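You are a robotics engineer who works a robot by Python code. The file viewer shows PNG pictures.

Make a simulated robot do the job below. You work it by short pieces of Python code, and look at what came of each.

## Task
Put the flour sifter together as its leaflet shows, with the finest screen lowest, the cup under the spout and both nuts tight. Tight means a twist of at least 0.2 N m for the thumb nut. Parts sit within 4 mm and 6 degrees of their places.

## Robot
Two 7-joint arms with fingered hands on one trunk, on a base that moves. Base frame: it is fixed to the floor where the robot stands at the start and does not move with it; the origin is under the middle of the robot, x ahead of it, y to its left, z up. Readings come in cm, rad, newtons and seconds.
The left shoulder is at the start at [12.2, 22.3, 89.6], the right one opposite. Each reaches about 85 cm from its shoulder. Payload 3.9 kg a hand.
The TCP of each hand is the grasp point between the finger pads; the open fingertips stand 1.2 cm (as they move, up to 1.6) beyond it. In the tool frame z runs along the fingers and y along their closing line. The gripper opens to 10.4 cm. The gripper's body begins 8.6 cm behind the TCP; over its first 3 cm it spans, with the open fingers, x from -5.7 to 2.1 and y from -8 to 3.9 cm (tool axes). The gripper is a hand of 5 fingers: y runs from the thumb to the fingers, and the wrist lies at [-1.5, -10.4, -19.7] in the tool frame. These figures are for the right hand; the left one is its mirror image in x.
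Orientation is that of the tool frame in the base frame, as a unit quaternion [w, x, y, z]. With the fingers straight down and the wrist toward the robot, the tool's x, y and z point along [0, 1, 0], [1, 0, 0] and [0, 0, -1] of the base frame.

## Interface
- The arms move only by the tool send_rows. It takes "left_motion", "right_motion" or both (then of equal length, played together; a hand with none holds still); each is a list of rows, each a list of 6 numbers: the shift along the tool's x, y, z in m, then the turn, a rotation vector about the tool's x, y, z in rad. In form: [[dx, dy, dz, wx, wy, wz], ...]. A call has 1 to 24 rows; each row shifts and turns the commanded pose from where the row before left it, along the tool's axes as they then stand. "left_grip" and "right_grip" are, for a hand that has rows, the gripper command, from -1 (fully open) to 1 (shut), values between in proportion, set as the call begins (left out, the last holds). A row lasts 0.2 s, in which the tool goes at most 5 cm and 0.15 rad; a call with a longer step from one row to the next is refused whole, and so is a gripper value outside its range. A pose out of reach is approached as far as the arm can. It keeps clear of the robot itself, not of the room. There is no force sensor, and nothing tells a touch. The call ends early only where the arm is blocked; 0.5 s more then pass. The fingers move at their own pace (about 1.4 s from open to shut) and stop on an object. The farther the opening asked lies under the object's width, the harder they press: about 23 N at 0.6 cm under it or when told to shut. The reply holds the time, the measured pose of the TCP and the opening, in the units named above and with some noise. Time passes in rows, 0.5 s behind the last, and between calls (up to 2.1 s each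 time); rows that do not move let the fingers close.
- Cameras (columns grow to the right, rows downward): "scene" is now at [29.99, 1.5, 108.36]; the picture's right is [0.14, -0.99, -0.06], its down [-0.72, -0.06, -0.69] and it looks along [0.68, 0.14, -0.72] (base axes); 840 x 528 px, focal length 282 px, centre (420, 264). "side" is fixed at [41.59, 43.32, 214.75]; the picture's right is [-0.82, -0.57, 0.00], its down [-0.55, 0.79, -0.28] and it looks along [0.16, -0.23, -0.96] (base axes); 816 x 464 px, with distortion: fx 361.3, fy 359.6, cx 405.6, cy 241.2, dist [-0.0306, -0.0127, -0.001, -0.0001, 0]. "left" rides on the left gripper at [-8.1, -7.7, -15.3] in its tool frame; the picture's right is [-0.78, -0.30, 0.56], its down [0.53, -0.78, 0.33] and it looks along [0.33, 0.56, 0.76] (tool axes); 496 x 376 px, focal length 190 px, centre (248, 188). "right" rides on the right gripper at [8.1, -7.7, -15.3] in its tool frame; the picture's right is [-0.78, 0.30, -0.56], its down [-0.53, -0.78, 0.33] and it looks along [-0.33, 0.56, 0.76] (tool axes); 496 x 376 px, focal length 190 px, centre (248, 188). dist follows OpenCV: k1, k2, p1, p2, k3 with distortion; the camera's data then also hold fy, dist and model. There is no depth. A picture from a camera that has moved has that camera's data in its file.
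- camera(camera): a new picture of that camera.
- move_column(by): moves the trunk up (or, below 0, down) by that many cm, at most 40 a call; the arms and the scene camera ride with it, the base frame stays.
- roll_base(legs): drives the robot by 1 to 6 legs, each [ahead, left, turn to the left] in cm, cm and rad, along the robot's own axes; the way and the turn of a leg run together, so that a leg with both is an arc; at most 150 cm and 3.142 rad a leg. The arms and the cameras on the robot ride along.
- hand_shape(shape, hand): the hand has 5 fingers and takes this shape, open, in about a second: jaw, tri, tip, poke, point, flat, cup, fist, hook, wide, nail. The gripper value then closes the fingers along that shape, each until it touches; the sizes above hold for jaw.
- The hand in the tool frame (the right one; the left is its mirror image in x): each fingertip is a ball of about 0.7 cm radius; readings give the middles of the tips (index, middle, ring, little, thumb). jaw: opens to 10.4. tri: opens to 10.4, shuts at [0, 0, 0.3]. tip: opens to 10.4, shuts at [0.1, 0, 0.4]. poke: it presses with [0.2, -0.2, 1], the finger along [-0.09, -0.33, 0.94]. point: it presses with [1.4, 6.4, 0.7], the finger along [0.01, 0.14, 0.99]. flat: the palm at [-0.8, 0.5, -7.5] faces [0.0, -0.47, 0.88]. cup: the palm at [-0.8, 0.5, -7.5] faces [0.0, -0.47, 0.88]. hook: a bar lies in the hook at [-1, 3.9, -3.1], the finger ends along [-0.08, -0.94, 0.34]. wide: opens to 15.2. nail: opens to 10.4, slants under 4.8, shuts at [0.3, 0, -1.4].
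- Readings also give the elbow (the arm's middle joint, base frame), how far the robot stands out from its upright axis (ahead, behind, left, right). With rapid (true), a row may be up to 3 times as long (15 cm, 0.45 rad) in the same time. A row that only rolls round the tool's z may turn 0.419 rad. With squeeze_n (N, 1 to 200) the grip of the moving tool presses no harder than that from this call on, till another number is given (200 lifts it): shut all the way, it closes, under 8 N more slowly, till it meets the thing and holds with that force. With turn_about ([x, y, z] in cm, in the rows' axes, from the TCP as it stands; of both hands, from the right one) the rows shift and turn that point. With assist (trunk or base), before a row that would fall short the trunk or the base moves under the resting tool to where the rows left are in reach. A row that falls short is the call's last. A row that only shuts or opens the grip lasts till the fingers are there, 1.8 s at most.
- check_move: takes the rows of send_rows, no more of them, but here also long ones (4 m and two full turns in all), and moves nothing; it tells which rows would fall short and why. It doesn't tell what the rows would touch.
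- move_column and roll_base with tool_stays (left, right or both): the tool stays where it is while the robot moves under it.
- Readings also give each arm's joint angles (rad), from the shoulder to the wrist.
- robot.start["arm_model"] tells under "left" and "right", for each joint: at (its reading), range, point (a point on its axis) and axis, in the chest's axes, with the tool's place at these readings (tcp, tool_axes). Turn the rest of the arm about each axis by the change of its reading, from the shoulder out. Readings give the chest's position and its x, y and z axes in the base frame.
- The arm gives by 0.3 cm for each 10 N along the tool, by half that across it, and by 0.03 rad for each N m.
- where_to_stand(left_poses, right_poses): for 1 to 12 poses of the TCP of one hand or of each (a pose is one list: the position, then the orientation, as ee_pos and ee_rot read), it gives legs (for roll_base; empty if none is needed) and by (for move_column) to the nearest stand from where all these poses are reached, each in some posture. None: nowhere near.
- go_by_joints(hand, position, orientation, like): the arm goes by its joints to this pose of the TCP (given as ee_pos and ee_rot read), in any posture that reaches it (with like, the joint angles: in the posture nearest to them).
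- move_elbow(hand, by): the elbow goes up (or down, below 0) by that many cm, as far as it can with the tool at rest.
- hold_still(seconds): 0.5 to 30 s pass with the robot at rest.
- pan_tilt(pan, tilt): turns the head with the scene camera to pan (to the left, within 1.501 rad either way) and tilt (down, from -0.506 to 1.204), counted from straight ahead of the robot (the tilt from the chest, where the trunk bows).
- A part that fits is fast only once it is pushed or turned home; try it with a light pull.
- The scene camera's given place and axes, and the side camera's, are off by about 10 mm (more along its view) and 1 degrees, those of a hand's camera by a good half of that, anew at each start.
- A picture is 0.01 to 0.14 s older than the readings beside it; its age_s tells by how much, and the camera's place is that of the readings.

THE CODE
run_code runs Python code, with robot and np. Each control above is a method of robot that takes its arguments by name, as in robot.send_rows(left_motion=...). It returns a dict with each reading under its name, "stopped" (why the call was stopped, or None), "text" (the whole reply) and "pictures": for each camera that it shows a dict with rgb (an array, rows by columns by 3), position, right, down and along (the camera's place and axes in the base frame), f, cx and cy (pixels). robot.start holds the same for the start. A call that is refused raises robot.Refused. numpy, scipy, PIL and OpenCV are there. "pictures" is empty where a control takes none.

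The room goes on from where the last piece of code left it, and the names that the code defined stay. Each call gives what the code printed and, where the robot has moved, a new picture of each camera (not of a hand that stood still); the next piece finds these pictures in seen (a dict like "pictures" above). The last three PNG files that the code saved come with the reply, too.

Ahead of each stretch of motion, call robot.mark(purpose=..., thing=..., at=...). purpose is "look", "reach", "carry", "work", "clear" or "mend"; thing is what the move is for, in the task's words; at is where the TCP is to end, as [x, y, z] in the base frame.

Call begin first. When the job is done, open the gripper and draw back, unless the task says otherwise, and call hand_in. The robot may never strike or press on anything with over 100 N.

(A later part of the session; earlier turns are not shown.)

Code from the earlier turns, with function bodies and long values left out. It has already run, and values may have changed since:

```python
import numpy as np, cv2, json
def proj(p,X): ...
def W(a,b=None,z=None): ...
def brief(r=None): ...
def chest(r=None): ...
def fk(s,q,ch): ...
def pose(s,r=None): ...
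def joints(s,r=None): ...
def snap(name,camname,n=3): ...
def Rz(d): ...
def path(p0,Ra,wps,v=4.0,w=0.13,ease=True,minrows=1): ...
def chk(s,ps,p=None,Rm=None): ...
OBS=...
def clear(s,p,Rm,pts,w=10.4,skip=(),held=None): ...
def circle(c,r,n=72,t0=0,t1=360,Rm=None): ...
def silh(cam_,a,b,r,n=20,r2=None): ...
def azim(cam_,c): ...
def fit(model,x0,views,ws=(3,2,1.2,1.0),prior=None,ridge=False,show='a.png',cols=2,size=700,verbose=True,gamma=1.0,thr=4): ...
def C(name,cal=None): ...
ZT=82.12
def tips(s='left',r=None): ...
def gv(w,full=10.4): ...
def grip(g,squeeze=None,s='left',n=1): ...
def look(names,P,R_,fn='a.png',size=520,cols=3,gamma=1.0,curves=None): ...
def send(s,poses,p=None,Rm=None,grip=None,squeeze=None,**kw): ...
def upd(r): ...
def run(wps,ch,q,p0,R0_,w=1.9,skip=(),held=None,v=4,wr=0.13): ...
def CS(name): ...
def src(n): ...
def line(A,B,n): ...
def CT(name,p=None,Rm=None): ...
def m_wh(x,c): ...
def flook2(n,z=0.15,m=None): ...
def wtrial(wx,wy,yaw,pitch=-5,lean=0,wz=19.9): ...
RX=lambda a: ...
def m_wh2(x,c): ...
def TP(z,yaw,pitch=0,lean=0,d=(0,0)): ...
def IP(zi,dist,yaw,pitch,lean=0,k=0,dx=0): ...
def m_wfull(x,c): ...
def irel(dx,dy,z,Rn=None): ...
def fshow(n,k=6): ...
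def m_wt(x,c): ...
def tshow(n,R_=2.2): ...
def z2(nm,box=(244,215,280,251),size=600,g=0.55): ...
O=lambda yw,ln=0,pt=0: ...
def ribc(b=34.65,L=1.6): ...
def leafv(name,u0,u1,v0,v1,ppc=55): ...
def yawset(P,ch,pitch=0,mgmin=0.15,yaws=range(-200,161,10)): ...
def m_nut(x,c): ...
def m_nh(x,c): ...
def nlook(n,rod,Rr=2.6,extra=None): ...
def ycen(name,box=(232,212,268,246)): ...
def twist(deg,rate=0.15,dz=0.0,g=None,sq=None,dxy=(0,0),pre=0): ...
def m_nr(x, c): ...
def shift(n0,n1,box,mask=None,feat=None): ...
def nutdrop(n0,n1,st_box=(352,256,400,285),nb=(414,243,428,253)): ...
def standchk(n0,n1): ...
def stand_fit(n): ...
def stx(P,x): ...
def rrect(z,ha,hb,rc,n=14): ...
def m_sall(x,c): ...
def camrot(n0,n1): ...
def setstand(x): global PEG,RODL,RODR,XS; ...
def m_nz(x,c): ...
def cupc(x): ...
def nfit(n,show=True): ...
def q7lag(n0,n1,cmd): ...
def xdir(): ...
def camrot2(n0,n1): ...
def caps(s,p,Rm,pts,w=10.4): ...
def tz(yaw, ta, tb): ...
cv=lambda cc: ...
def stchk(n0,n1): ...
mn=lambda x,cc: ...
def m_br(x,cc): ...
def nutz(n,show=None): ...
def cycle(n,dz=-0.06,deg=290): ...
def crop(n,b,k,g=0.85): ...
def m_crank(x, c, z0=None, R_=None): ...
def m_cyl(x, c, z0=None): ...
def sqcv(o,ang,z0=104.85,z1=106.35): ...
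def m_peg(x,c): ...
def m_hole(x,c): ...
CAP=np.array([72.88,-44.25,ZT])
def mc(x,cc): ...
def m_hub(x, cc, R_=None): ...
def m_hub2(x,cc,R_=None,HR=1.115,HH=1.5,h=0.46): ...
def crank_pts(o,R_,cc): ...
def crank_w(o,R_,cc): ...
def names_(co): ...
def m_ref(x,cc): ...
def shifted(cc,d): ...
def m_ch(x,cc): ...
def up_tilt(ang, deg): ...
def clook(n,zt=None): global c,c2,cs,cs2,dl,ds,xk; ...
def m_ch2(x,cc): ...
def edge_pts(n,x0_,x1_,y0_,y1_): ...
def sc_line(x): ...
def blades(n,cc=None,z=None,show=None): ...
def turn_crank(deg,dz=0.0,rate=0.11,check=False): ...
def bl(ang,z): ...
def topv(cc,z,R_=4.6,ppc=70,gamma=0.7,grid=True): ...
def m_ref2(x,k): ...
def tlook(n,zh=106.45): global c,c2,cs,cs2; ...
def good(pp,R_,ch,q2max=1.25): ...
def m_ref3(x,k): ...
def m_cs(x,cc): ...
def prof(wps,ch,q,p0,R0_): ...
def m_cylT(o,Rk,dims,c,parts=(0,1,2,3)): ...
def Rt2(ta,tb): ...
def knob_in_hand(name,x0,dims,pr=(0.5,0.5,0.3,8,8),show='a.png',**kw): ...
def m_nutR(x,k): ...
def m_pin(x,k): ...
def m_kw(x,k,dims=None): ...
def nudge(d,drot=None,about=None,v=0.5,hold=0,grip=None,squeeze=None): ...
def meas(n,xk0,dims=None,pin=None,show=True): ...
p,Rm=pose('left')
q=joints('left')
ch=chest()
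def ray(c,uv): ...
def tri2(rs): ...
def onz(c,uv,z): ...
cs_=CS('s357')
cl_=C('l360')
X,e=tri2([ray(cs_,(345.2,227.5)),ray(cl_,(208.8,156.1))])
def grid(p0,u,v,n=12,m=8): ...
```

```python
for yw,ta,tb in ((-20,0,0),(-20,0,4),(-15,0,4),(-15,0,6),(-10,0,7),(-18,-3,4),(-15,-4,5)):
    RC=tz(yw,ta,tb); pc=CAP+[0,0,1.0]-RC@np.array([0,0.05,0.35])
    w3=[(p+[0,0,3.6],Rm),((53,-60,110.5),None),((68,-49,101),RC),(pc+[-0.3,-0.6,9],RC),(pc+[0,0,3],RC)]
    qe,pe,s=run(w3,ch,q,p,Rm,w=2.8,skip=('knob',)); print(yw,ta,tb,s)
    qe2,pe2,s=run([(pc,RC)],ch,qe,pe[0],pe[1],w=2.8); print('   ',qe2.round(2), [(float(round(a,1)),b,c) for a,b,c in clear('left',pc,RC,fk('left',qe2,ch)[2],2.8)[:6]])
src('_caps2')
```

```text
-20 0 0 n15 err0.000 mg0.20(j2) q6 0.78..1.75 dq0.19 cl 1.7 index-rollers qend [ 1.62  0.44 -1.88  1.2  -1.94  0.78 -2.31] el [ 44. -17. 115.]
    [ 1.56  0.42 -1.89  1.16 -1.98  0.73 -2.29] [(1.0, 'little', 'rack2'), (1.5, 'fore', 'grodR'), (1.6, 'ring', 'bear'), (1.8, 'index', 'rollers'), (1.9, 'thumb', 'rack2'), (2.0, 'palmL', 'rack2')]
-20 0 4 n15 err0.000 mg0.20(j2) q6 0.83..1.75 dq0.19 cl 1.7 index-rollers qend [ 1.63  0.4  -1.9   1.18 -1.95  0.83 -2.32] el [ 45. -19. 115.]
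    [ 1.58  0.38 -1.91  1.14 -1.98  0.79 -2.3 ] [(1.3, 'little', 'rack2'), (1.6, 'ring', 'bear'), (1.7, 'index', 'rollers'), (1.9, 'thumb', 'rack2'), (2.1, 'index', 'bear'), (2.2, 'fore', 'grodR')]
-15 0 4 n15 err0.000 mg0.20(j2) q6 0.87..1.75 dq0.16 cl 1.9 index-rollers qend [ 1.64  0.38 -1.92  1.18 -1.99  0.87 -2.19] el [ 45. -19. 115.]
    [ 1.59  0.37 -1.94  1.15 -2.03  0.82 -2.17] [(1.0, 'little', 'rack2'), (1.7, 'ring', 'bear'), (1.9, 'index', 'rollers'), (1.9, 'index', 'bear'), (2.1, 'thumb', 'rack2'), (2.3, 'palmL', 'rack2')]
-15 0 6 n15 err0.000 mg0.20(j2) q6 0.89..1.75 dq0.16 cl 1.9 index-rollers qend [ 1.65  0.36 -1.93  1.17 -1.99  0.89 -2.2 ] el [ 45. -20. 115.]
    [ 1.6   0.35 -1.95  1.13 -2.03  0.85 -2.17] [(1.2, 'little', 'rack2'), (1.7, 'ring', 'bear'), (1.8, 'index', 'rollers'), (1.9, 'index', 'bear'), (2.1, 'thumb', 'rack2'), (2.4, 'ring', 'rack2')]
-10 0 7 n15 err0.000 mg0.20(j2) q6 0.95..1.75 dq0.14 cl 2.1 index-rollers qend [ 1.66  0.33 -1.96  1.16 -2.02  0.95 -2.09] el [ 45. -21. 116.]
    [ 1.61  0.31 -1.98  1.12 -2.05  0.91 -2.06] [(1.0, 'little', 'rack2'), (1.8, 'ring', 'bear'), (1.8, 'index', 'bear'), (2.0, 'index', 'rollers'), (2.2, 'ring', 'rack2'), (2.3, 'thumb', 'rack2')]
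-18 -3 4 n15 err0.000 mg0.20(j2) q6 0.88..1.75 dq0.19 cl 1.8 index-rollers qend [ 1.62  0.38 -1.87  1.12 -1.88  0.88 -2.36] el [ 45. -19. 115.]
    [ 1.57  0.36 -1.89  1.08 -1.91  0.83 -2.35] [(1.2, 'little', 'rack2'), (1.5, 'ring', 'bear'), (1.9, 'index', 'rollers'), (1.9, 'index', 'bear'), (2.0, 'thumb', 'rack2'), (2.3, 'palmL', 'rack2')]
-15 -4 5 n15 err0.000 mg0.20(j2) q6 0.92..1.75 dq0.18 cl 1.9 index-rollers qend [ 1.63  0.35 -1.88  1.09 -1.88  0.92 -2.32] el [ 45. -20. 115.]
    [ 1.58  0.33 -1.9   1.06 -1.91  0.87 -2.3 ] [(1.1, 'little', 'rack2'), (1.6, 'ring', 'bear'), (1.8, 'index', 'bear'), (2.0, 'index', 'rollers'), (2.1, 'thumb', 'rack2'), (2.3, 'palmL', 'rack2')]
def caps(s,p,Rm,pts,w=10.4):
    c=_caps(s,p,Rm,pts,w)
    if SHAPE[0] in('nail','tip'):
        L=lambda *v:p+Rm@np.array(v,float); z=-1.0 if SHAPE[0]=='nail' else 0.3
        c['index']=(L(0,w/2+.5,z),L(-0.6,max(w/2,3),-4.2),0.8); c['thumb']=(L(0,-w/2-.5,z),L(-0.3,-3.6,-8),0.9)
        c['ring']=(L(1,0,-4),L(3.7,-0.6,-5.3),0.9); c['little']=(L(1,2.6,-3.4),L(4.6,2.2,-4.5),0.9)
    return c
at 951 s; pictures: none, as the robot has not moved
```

```python
p,Rm=pose('left')
robot.mark(purpose='clear',thing='red knob',at=W(*(p+[0,0,3.8])).tolist())
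ps=[(p+[0,0,z],Rm) for z in (0.2,0.28,0.9,2.2,3.8)]
r=send('left',ps,p,Rm,grip=gv(2.8)); print(r['stopped'],pose('left')[0]-p,r['left_width'])
xk7,cl2,cs2=meas(365,[43.35,-66.02,105.55,0,0])
look([cl2,cs2],np.array([43.35,-65.07,106.5]),5,cols=2,size=800)
```

```text
None [0.032 0.063 3.47 ] 2.6
fit [-0.053  0.051  0.056] +- [0.019 0.026 0.072] res ['0.21/53']
fit [ 0.04   0.045 -0.044] +- [0.041 0.021 0.043] res ['0.13/59']
fit [ 43.368 -65.966 105.611   0.672  -0.38 ] +- [0.013 0.014 0.01  0.323 0.324] res ['0.26/75', '0.14/76']
at 953 s; pictures: scene, left, side, b.png, a.png
```

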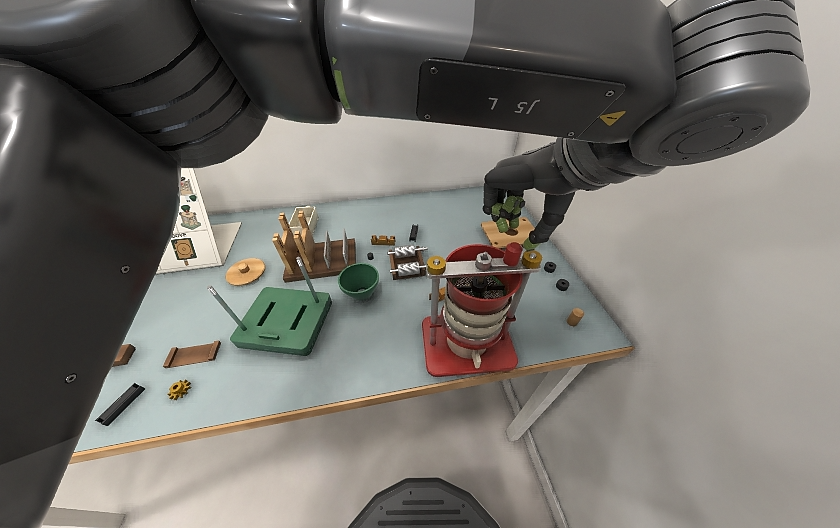

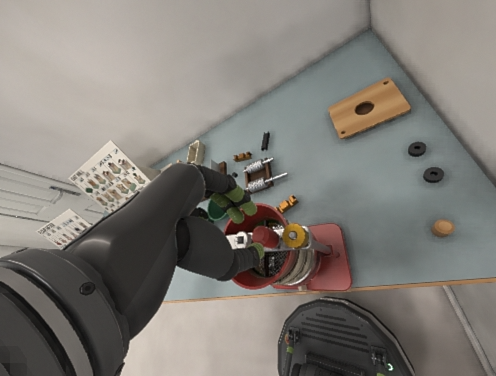

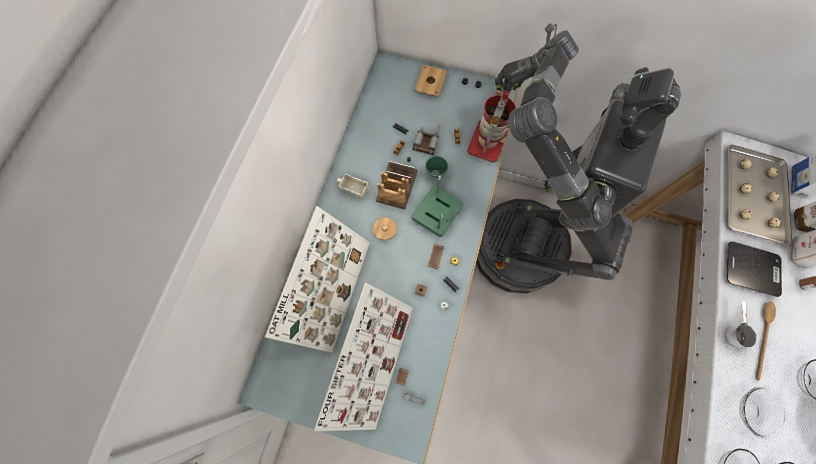

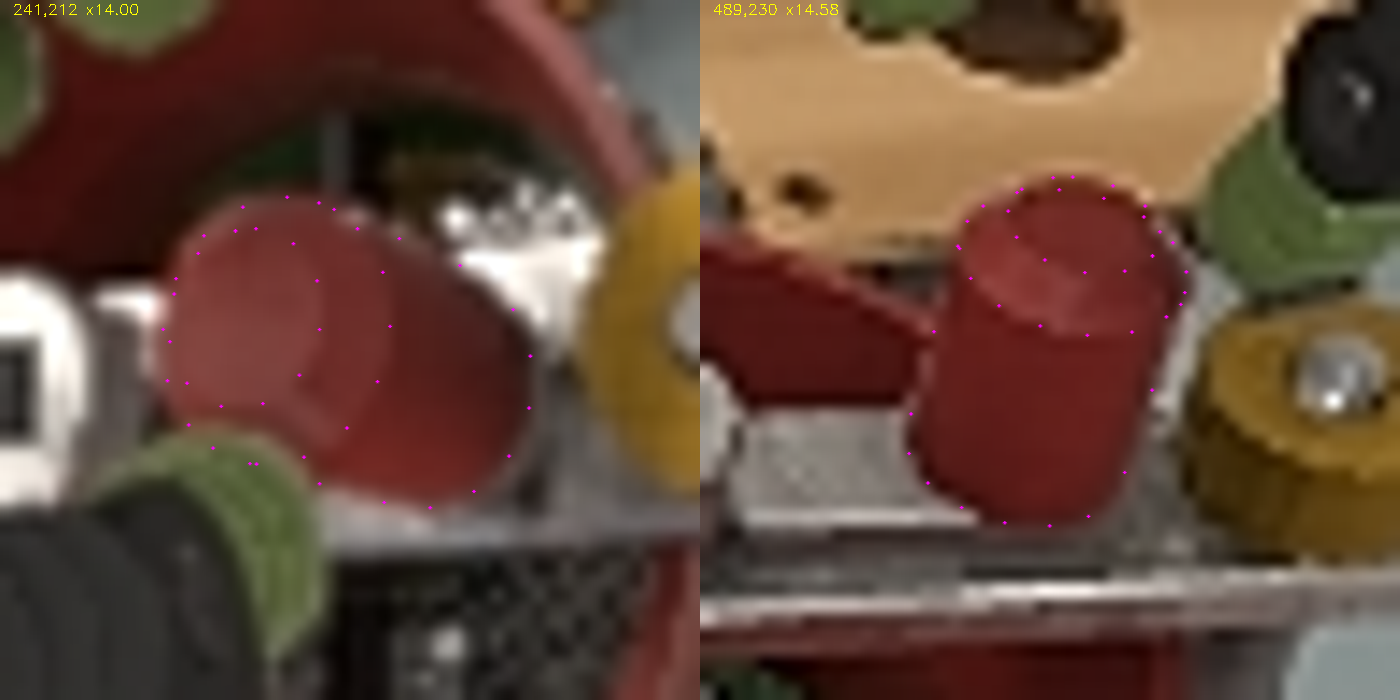

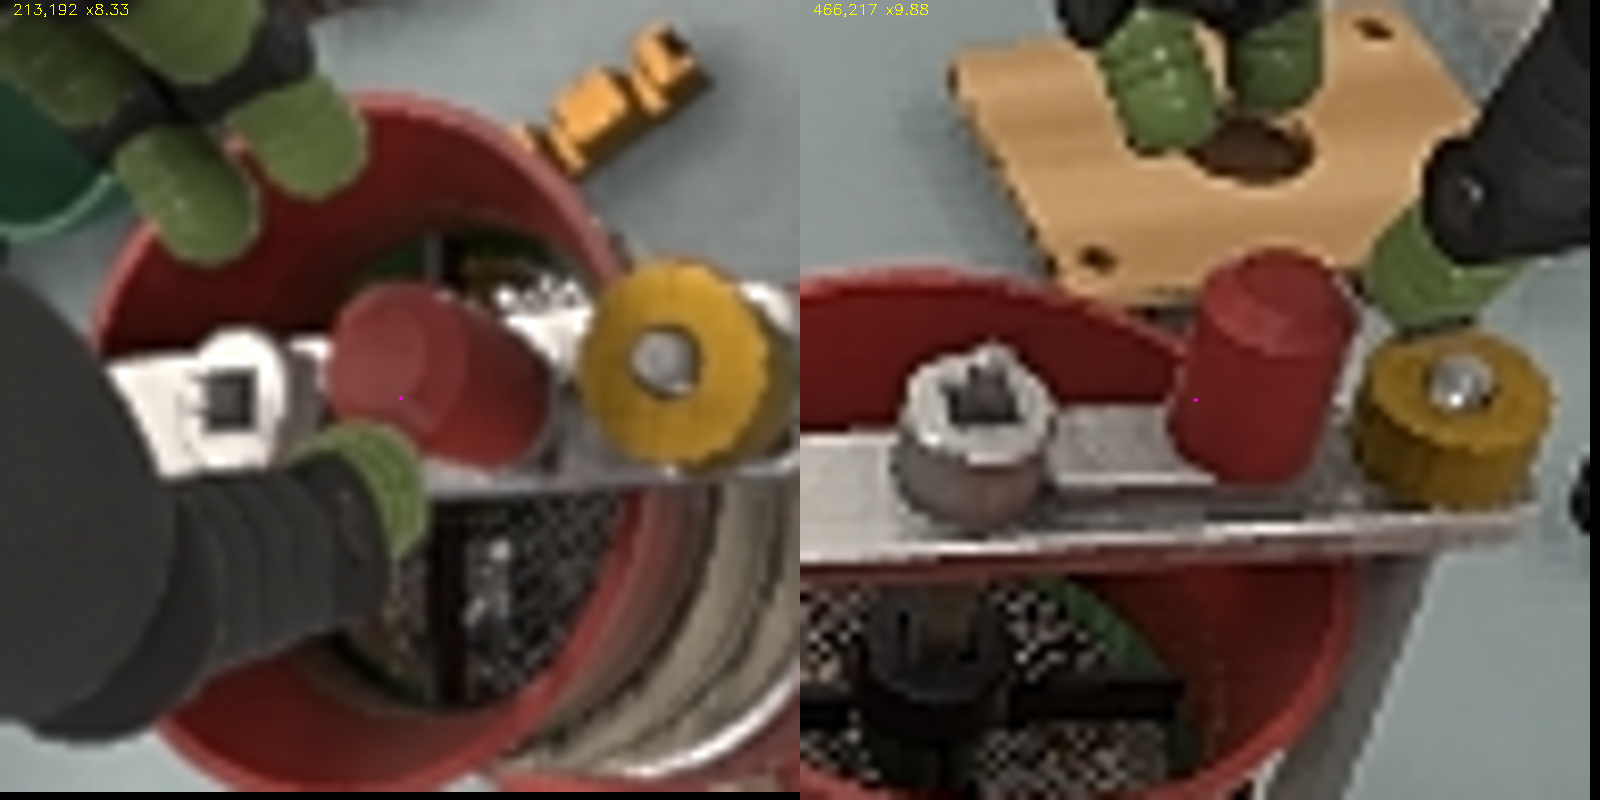

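```python
def m_hub(x,cc):
    R_=Rt2(x[4],x[5])@Rz(x[3]); o=np.array(x[:3]); F=lambda P:np.asarray(P,float)@R_.T+o; az=azim(cc,o)-x[3]; HR=1.115
    if cc['cam']=='scene':
        out=[F(circle([0,0,0],HR,26,az-130,az+130)),F(circle([0,0,-x[6]],HR,12,az-70,az+50))]+silh(cc,F([0,0,-1.3]),F([0,0,-0.2]),HR,4)
        out+=[F(line([1.5,-0.78,-x[6]],[3.3,-0.78,-x[6]],10)),F(line([1.5,-0.78,-x[7]],[3.0,-0.78,-x[7]],10)),F(line([1.9,0.78,-x[7]],[2.9,0.78,-x[7]],6))]
    else: out=[F(circle([0,0,0],HR,26,az-100,az+100))]
    return out
xc=fit(m_hub,[43.8,-62.03,106.55,-96,0,0,1.5,1.05],[cl2,cs2],prior=[.3,.3,.3,4,2,2,.05,.1],size=850)
print('arm top at the pin',(np.array(xc[:3])+Rt2(xc[4],xc[5])@Rz(xc[3])@[4.0,0,-xc[7]]), 'knob',xk7[:3],'angle',np.degrees(np.arctan2(xk7[1]-xc[1],xk7[0]-xc[0])))
```

```text
fit [ 43.915 -61.971 106.443 -93.428  -1.276   2.04    1.426   1.23 ] +- [0.016 0.011 0.019 0.987 1.048 0.842 0.031 0.044] res ['0.19/26', '0.29/70']
arm top at the pin [ 43.702 -66.006 105.35 ] knob [ 43.368 -65.966 105.611] angle -97.79512773938796
at 953 s; pictures: a.png
```

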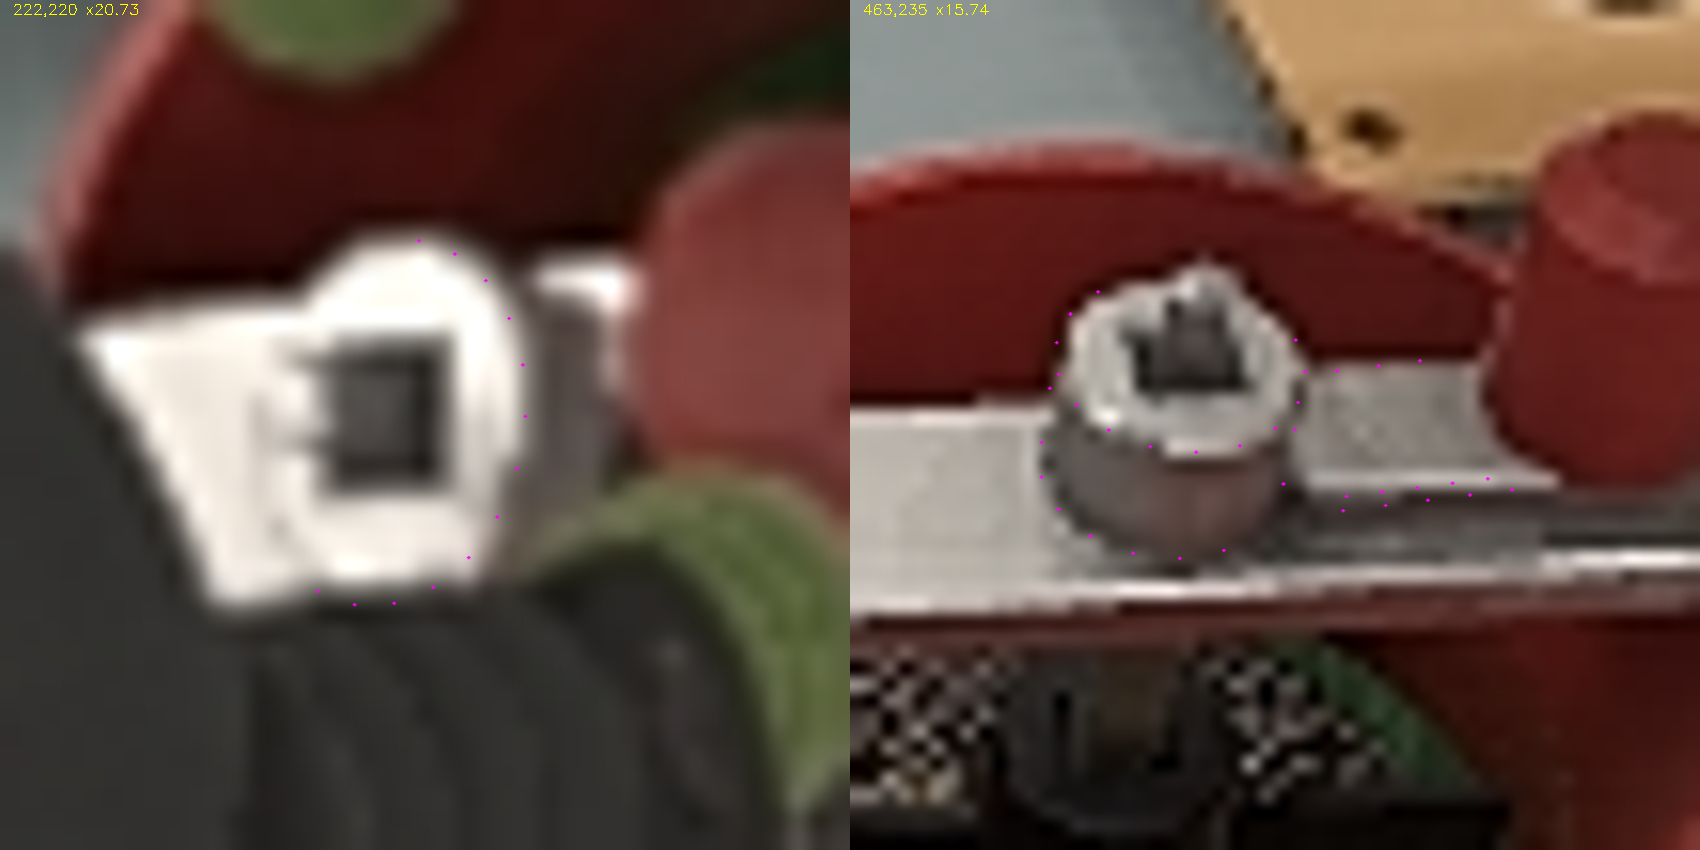

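```python
hub=np.array([43.87,-62.0]); kn=xk7[:2]; u=(kn-hub)/np.linalg.norm(kn-hub); nrm=np.array([-u[1],u[0]]); print(u,nrm,np.linalg.norm(kn-hub))
# rectified view on vertical stack: sample the scene picture on the plane z=105.5, across the arm, between hub and knob
for z in (105.3,105.5,105.7):
    ys=np.arange(-1.8,1.6,0.05); prof=[]
    for yy in ys:
        P=np.array([np.r_[hub+u*s+nrm*yy,z] for s in np.linspace(1.95,2.6,8)]); uv=proj(cs2,P)-0.5
        prof.append(cv2.remap(cs2['rgb'],uv[None,:,0].astype(np.float32),uv[None,:,1].astype(np.float32),cv2.INTER_CUBIC).reshape(-1,3).mean(0))
    prof=np.array(prof); g=np.gradient(prof[:,1]); 
    pk=[(round(float(ys[i]),2),int(g[i]*20)) for i in range(1,len(g)-1) if abs(g[i])>abs(g[i-1]) and abs(g[i])>=abs(g[i+1]) and abs(g[i])>3]
    print(z,pk)
```

```text
[-0.125 -0.992] [ 0.992 -0.125] 3.9977132052003834
105.3 [(-1.55, -511), (-1.1, -126), (-0.85, -153), (-0.6, 712), (-0.35, -360), (1.05, -528), (1.3, 128)]
105.5 [(-1.75, -482), (-1.25, -115), (-1.05, -177), (-0.8, 752), (-0.6, -360), (0.85, -520), (1.1, 133)]
105.7 [(-1.45, -118), (-1.25, -181), (-1.0, 775), (-0.75, -398), (0.65, -513), (0.9, 136)]
at 953 s; pictures: none, as the robot has not moved
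```

```python
p,Rm=pose('left'); q=joints('left'); ch=chest()
RC=tz(-20,0,3); pc=CAP+[0,0,1.0]-RC@np.array([0,0.05,0.35])
w3=[((53,-61,110.8),tz(5,0,1)),((68,-49,101),RC),(pc+[-0.3,-0.6,9],RC),(pc+[0,0,3],RC)]
qe,pe,s=run(w3,ch,q,p,Rm,w=2.8); print(s)
ps=path(p,Rm,w3); t=chk('left',ps); print(t)
if 'every row' in t:
    robot.mark(purpose='reach',thing='black cap',at=W(*pc).tolist())
    r=send('left',ps,p,Rm); print(r['stopped']); brief()
    snap('l366','left'); snap('s366','scene')
    look(['l366','s366'],CAP+[0,0,1.5],6,curves=lambda c:m_cyl([CAP[0],CAP[1],0.78,1.2,0.6,1.38],c),cols=2,size=800)
```

```text
n14 err0.000 mg0.25(j2) q6 0.83..1.72 dq0.14 cl 0.8 thumb-knob qend [ 1.62  0.42 -1.87  1.19 -1.96  0.83 -2.32] el [ 45. -18. 115.]
every row is in reach
None
t 956.7 robot a,b [  6.112 -45.64 ] h 0.149 trunk [-27.1, 12.1] out [71.3, 38.4, 42.0, 40.6] head [-0.002, 0.749]
  left T [ 72.633 -44.047  86.5  ] w 2.6 tri q [1.62, 0.433, -1.862, 1.22, -1.986, 0.845, -2.292] elbowT [ 44.994 -17.827 114.79 ]
  right T [ -2.898 -73.911  34.53 ] w 10.37 jaw q [-0.23, 0.377, -0.649, 0.749, 0.438, -0.476, 0.578] elbowT [ -4.144 -77.786  85.07 ]
at 957 s; pictures: scene, left, side, a.png
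```

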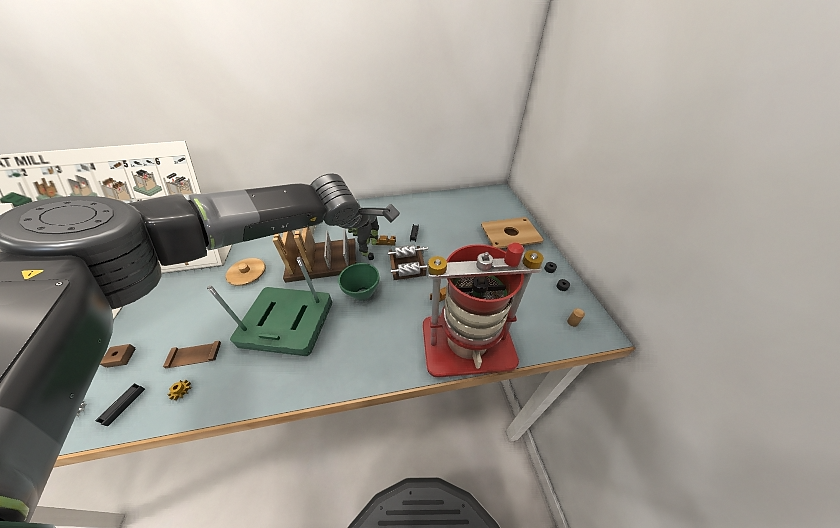

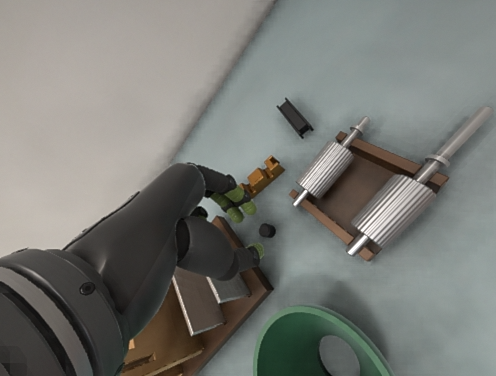

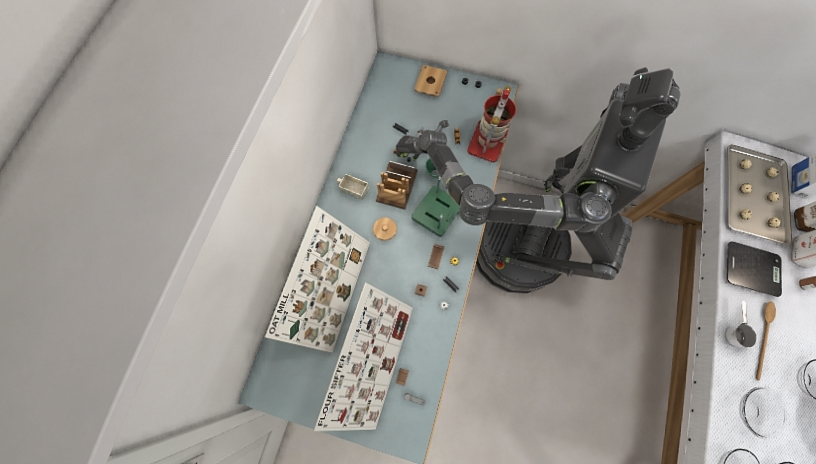

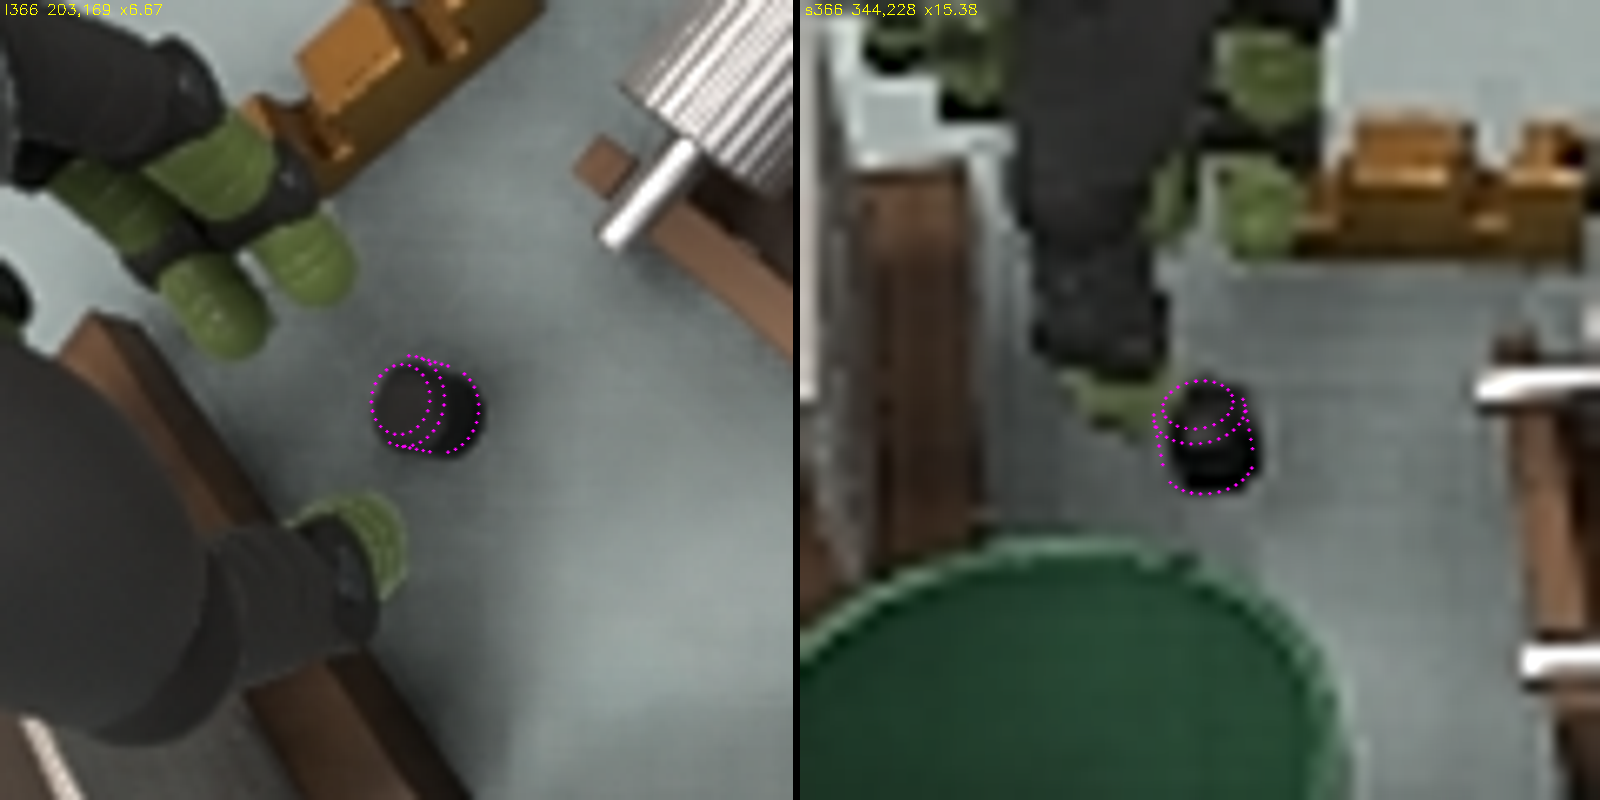

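```python
p,Rm=pose('left'); c_=CT('l366',p,Rm)
xq=fit(lambda x,c:m_cylT(np.array([x[0],x[1],ZT]),np.eye(3),(x[2],x[3],x[4],x[5]),c),[CAP[0]-0.05,CAP[1]-0.05,0.78,1.15,0.55,1.38],[c_],prior=[1,1,.1,.2,.1,.15],cols=1,gamma=0.5,size=900,thr=1.5)
print(p,pc+[0,0,3]); print(xq[:2]-p[:2])
```

```text
fit [ 72.806 -44.35    0.776   1.243   0.778   1.243] +- [0.015 0.011 0.007 0.034 0.009 0.034] res ['0.11/77']
[ 72.633 -44.047  86.5  ] [ 72.833 -44.251  86.47 ]
[ 0.173 -0.303]
at 957 s; pictures: a.png
```

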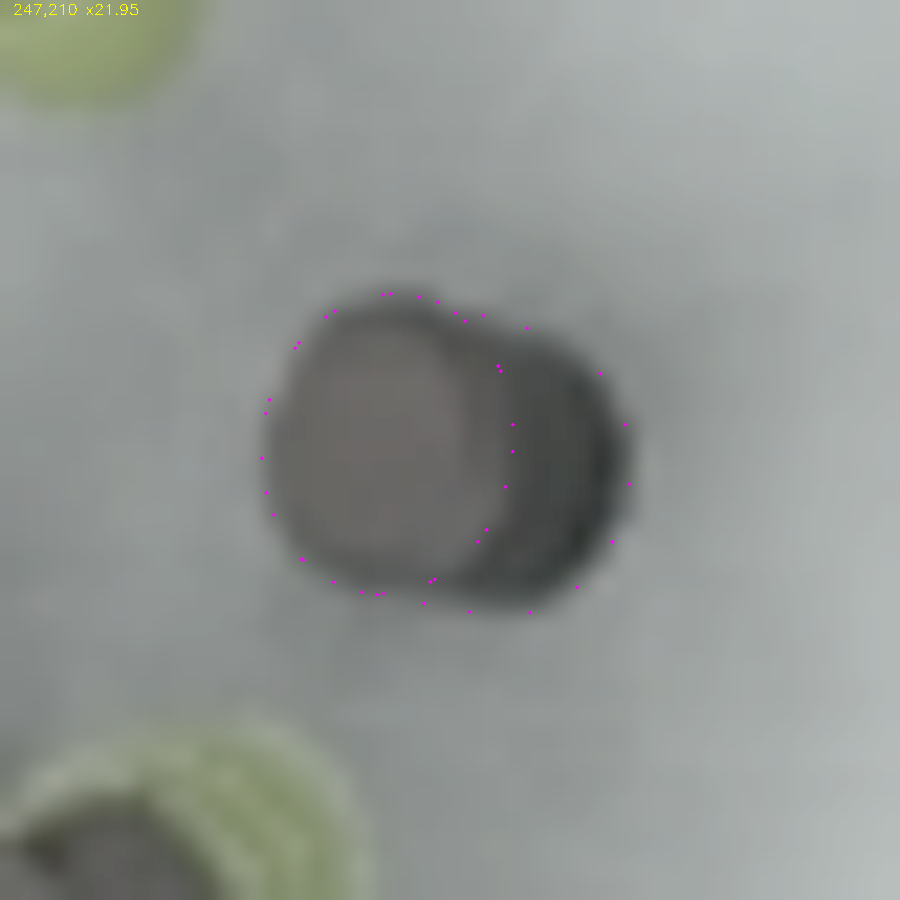

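```python
DC=(0.775,1.24,0.57,1.5)
r=nudge([0.0,-0.17,-2.9],v=1.2,hold=1); p,Rm=pose('left'); print(p)
snap('l367','left'); snap('s367','scene'); c_=CT('l367',p,Rm)
xq=fit(lambda x,c:m_cylT(np.array([x[0],x[1],x[2]]),np.eye(3),DC,c)[1:],[72.8,-44.35,ZT],[c_],prior=[1,1,.05],cols=1,gamma=0.5,size=800,thr=1.5,show='b.png')
print('cap at ball height, tool',Rm.T@(xq+[0,0,1.0]-p), 'tips',np.array(tips('left'))[[0,1,4]]-[0,0,ZT])
look([c_,CS('s367')],CAP+[0,0,1.5],5,cols=2,size=800,gamma=0.7)
```

```text
None moved [-0.054 -0.193 -2.88 ] w 2.6
[ 72.579 -44.24   83.62 ]
fit [ 72.779 -44.32   82.103] +- [0.029 0.019 0.045] res ['0.12/53']
cap at ball height, tool [-0.034  0.225  0.512] tips [[ 74.237 -45.758   1.077]
 [ 74.918 -44.124   1.153]
 [ 70.45  -43.491   1.172]]
at 958 s; pictures: scene, left, side, b.png, a.png
```

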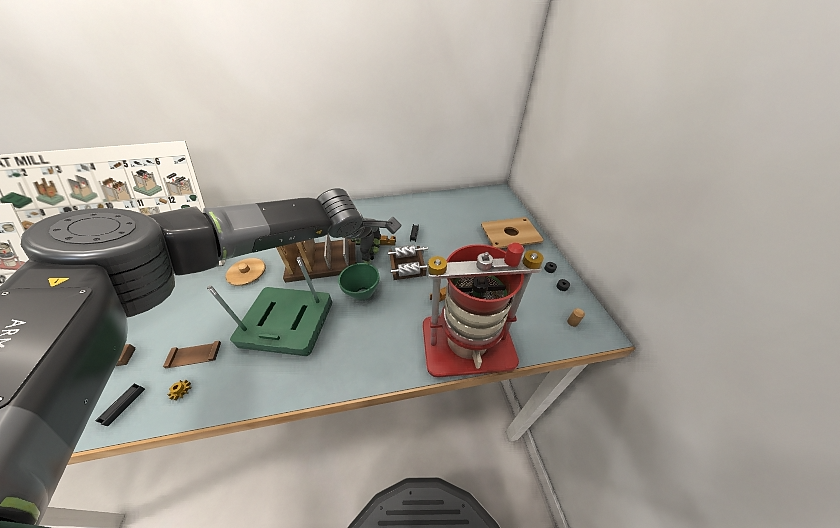

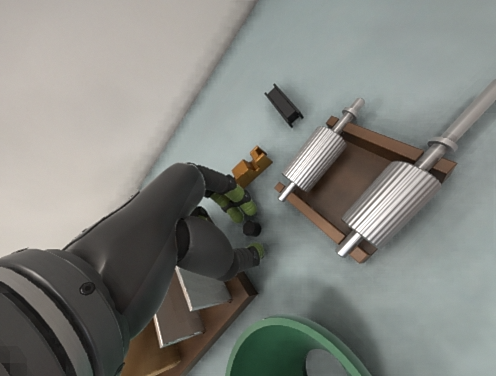

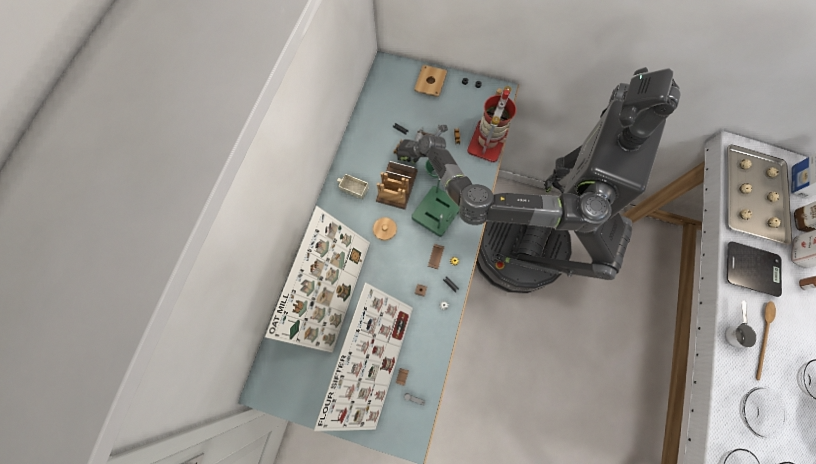

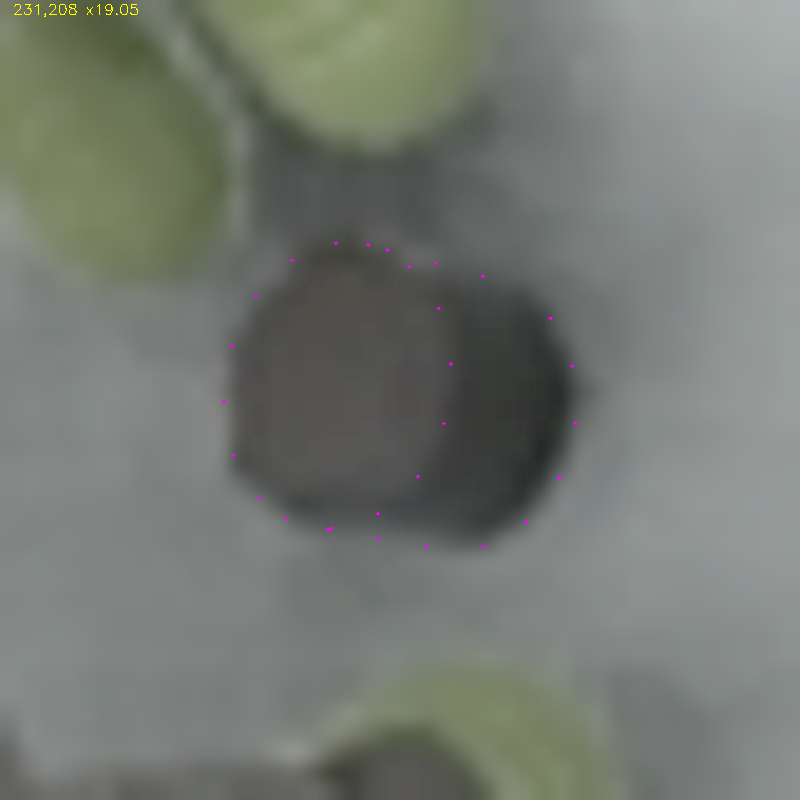

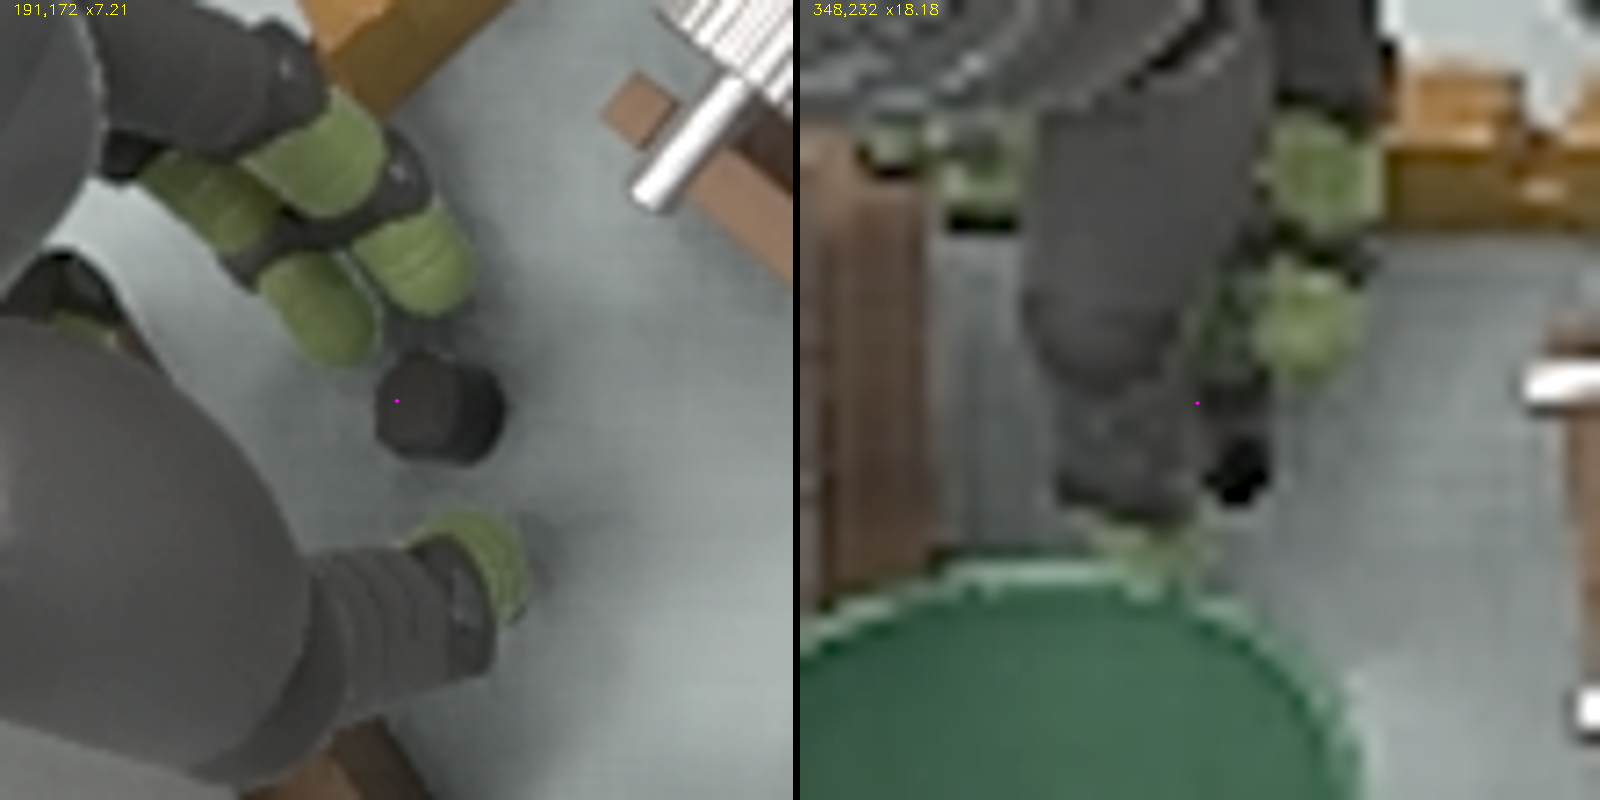

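```python
r=upd(robot.send_rows(left_motion=[[-0.0001,0.0012,0.002,0,0,0]]))
print(pose('left')[0])
r=grip(1,9); p,Rm=pose('left'); print(p)
snap('l368','left'); c_=CT('l368',p,Rm)
xh,oh,Rh=knob_in_hand('l368',[0,0.05,-1.3,-3,0],DC,pr=(0.5,0.5,0.1,8,8),gamma=0.5,thr=1.5,size=800,show='b.png'); print(oh,Rh[:,2],Rm@Rh[:,2])
look([c_],CAP+[0,0,1.5],4,cols=1,size=800,gamma=0.6)
```

```text
[ 72.857 -44.385  83.44 ]
width 0.82 [[-0.87, 1.1, 0.47], [0.9, 1.09, 0.41], [2.44, -0.72, -5.99], [3.65, -0.77, -6.51], [0.04, -1.04, 0.32]]
[ 72.851 -44.341  83.43 ]
fit [-0.093 -0.186 -1.179  0.564  0.057] +- [0.047 0.044 0.076 1.149 1.152] res ['0.32/74']
[-0.093  0.186  1.179] [ 0.01  -0.001 -1.   ] [ 0.004 -0.043  0.999]
at 960 s; pictures: scene, left, side, b.png, a.png
```

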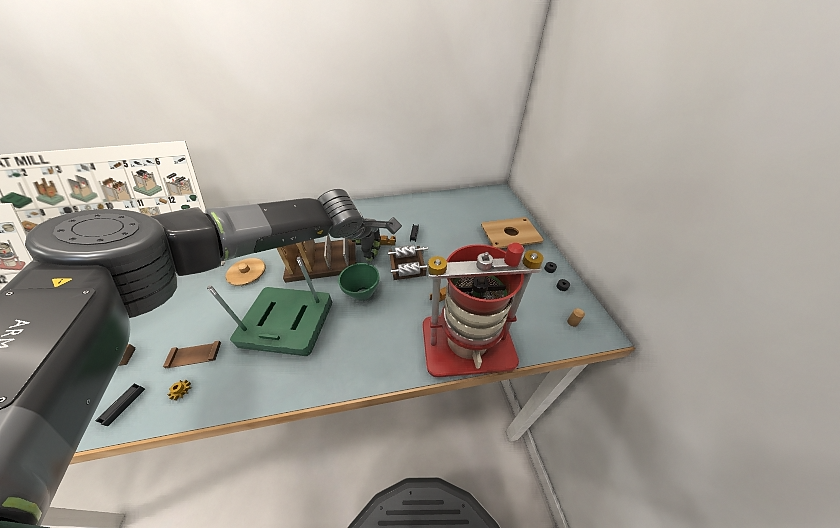

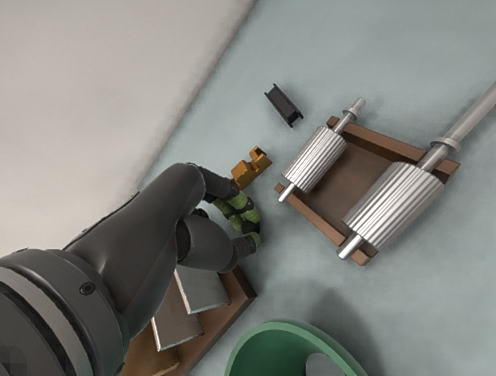

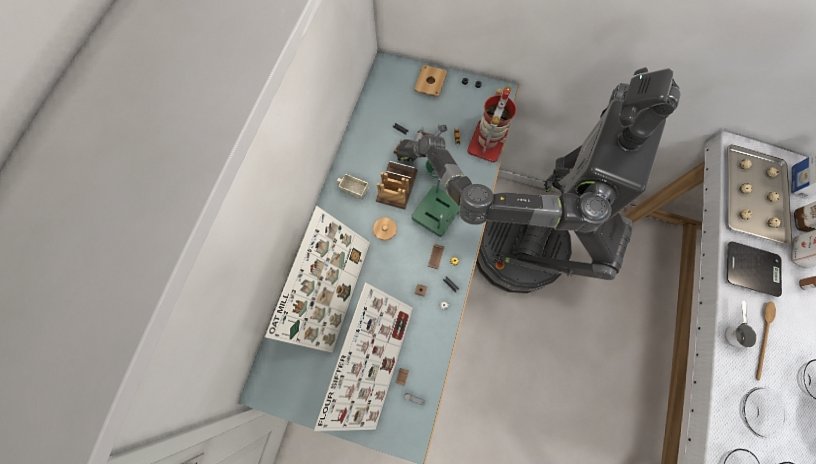

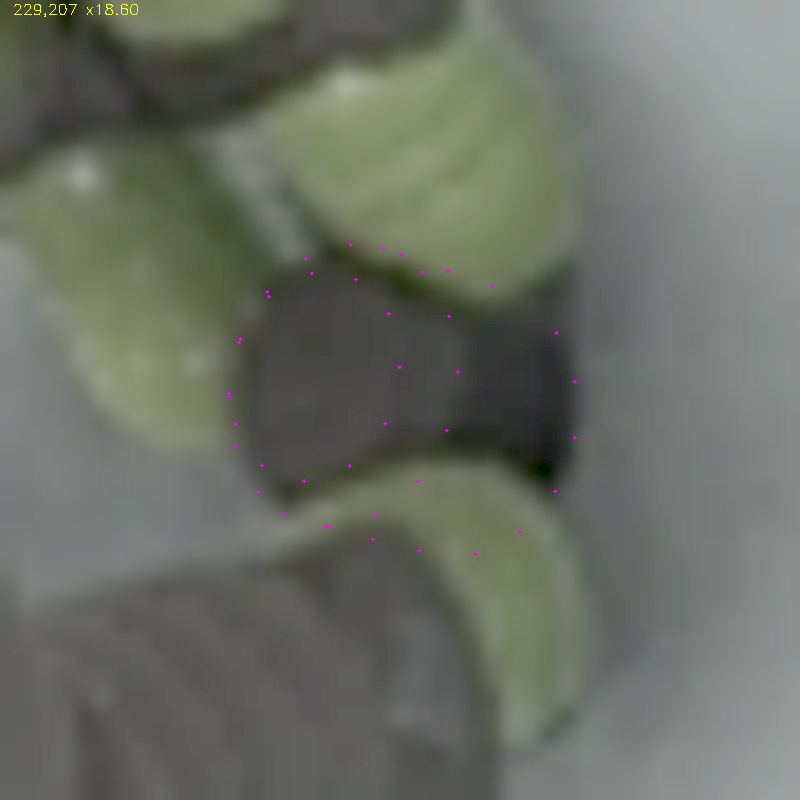

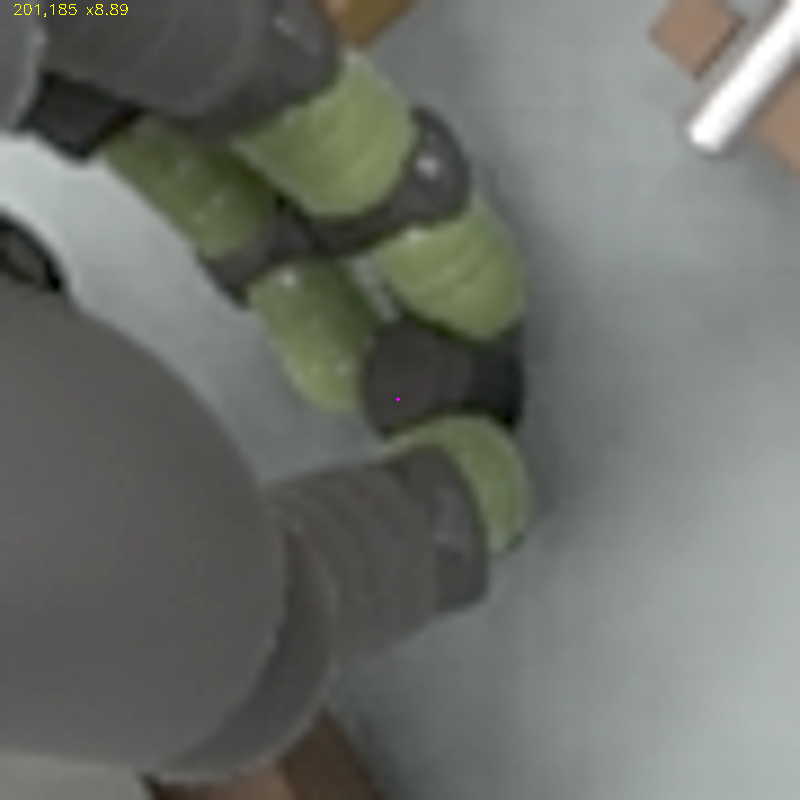

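```python
p,Rm=pose('left'); q=joints('left'); ch=chest()
RG=Rz(35)@tz(-20,0,2); ocap=np.array([-0.06,0.17,1.28])
PEGN=np.array([43.87,-62.0,107.32]); hov=PEGN+[0,0,1.0]-RG@ocap
w4=[(p+[0,-0.05,2],Rm),(p+[-0.3,-0.6,9],Rm),((68,-49,101),Rm),((53,-58.5,110.8),Rz(28)@Rm),(hov+[1.5,0.7,1.4],RG),(hov,RG)]
qe,pe,s=run(w4,ch,q,p,Rm,w=1.0); print(s)
ps=path(p,Rm,w4,v=3.6); ps=[(p+[0,0,0.7],Rm)]+ps; t=chk('left',ps); print(len(ps),t)
if 'every row' in t:
    robot.mark(purpose='carry',thing='black cap',at=W(43.87,-62.0,107.9).tolist())
    r=send('left',ps+[ps[-1]],p,Rm); print(r['stopped']); brief()
    snap('l369','left'); snap('s369','scene')
    look(['l369',CS('s369')],PEGN+[0,-1,0.5],4.5,cols=2,size=850,gamma=0.8)
```

```text
n14 err0.000 mg0.21(j6) q6 0.83..1.79 dq0.15 cl 1.0 thumb-shaft qend [ 2.16 -0.1  -1.63  1.58 -1.58  1.79 -1.12] el [ 39. -34. 132.]
16 every row is in reach
None
t 964.6 robot a,b [  6.112 -45.64 ] h 0.149 trunk [-27.1, 12.1] out [44.6, 38.5, 28.1, 40.7] head [-0.002, 0.749]
  left T [ 43.756 -61.992 109.49 ] w 0.76 tri q [2.182, -0.093, -1.655, 1.592, -1.564, 1.765, -1.108] elbowT [ 39.089 -34.    132.17 ]
  right T [ -2.927 -73.933  34.5  ] w 10.37 jaw q [-0.23, 0.377, -0.649, 0.749, 0.436, -0.476, 0.579] elbowT [ -4.255 -77.517  85.29 ]
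at 965 s; pictures: scene, left, side, a.png
```

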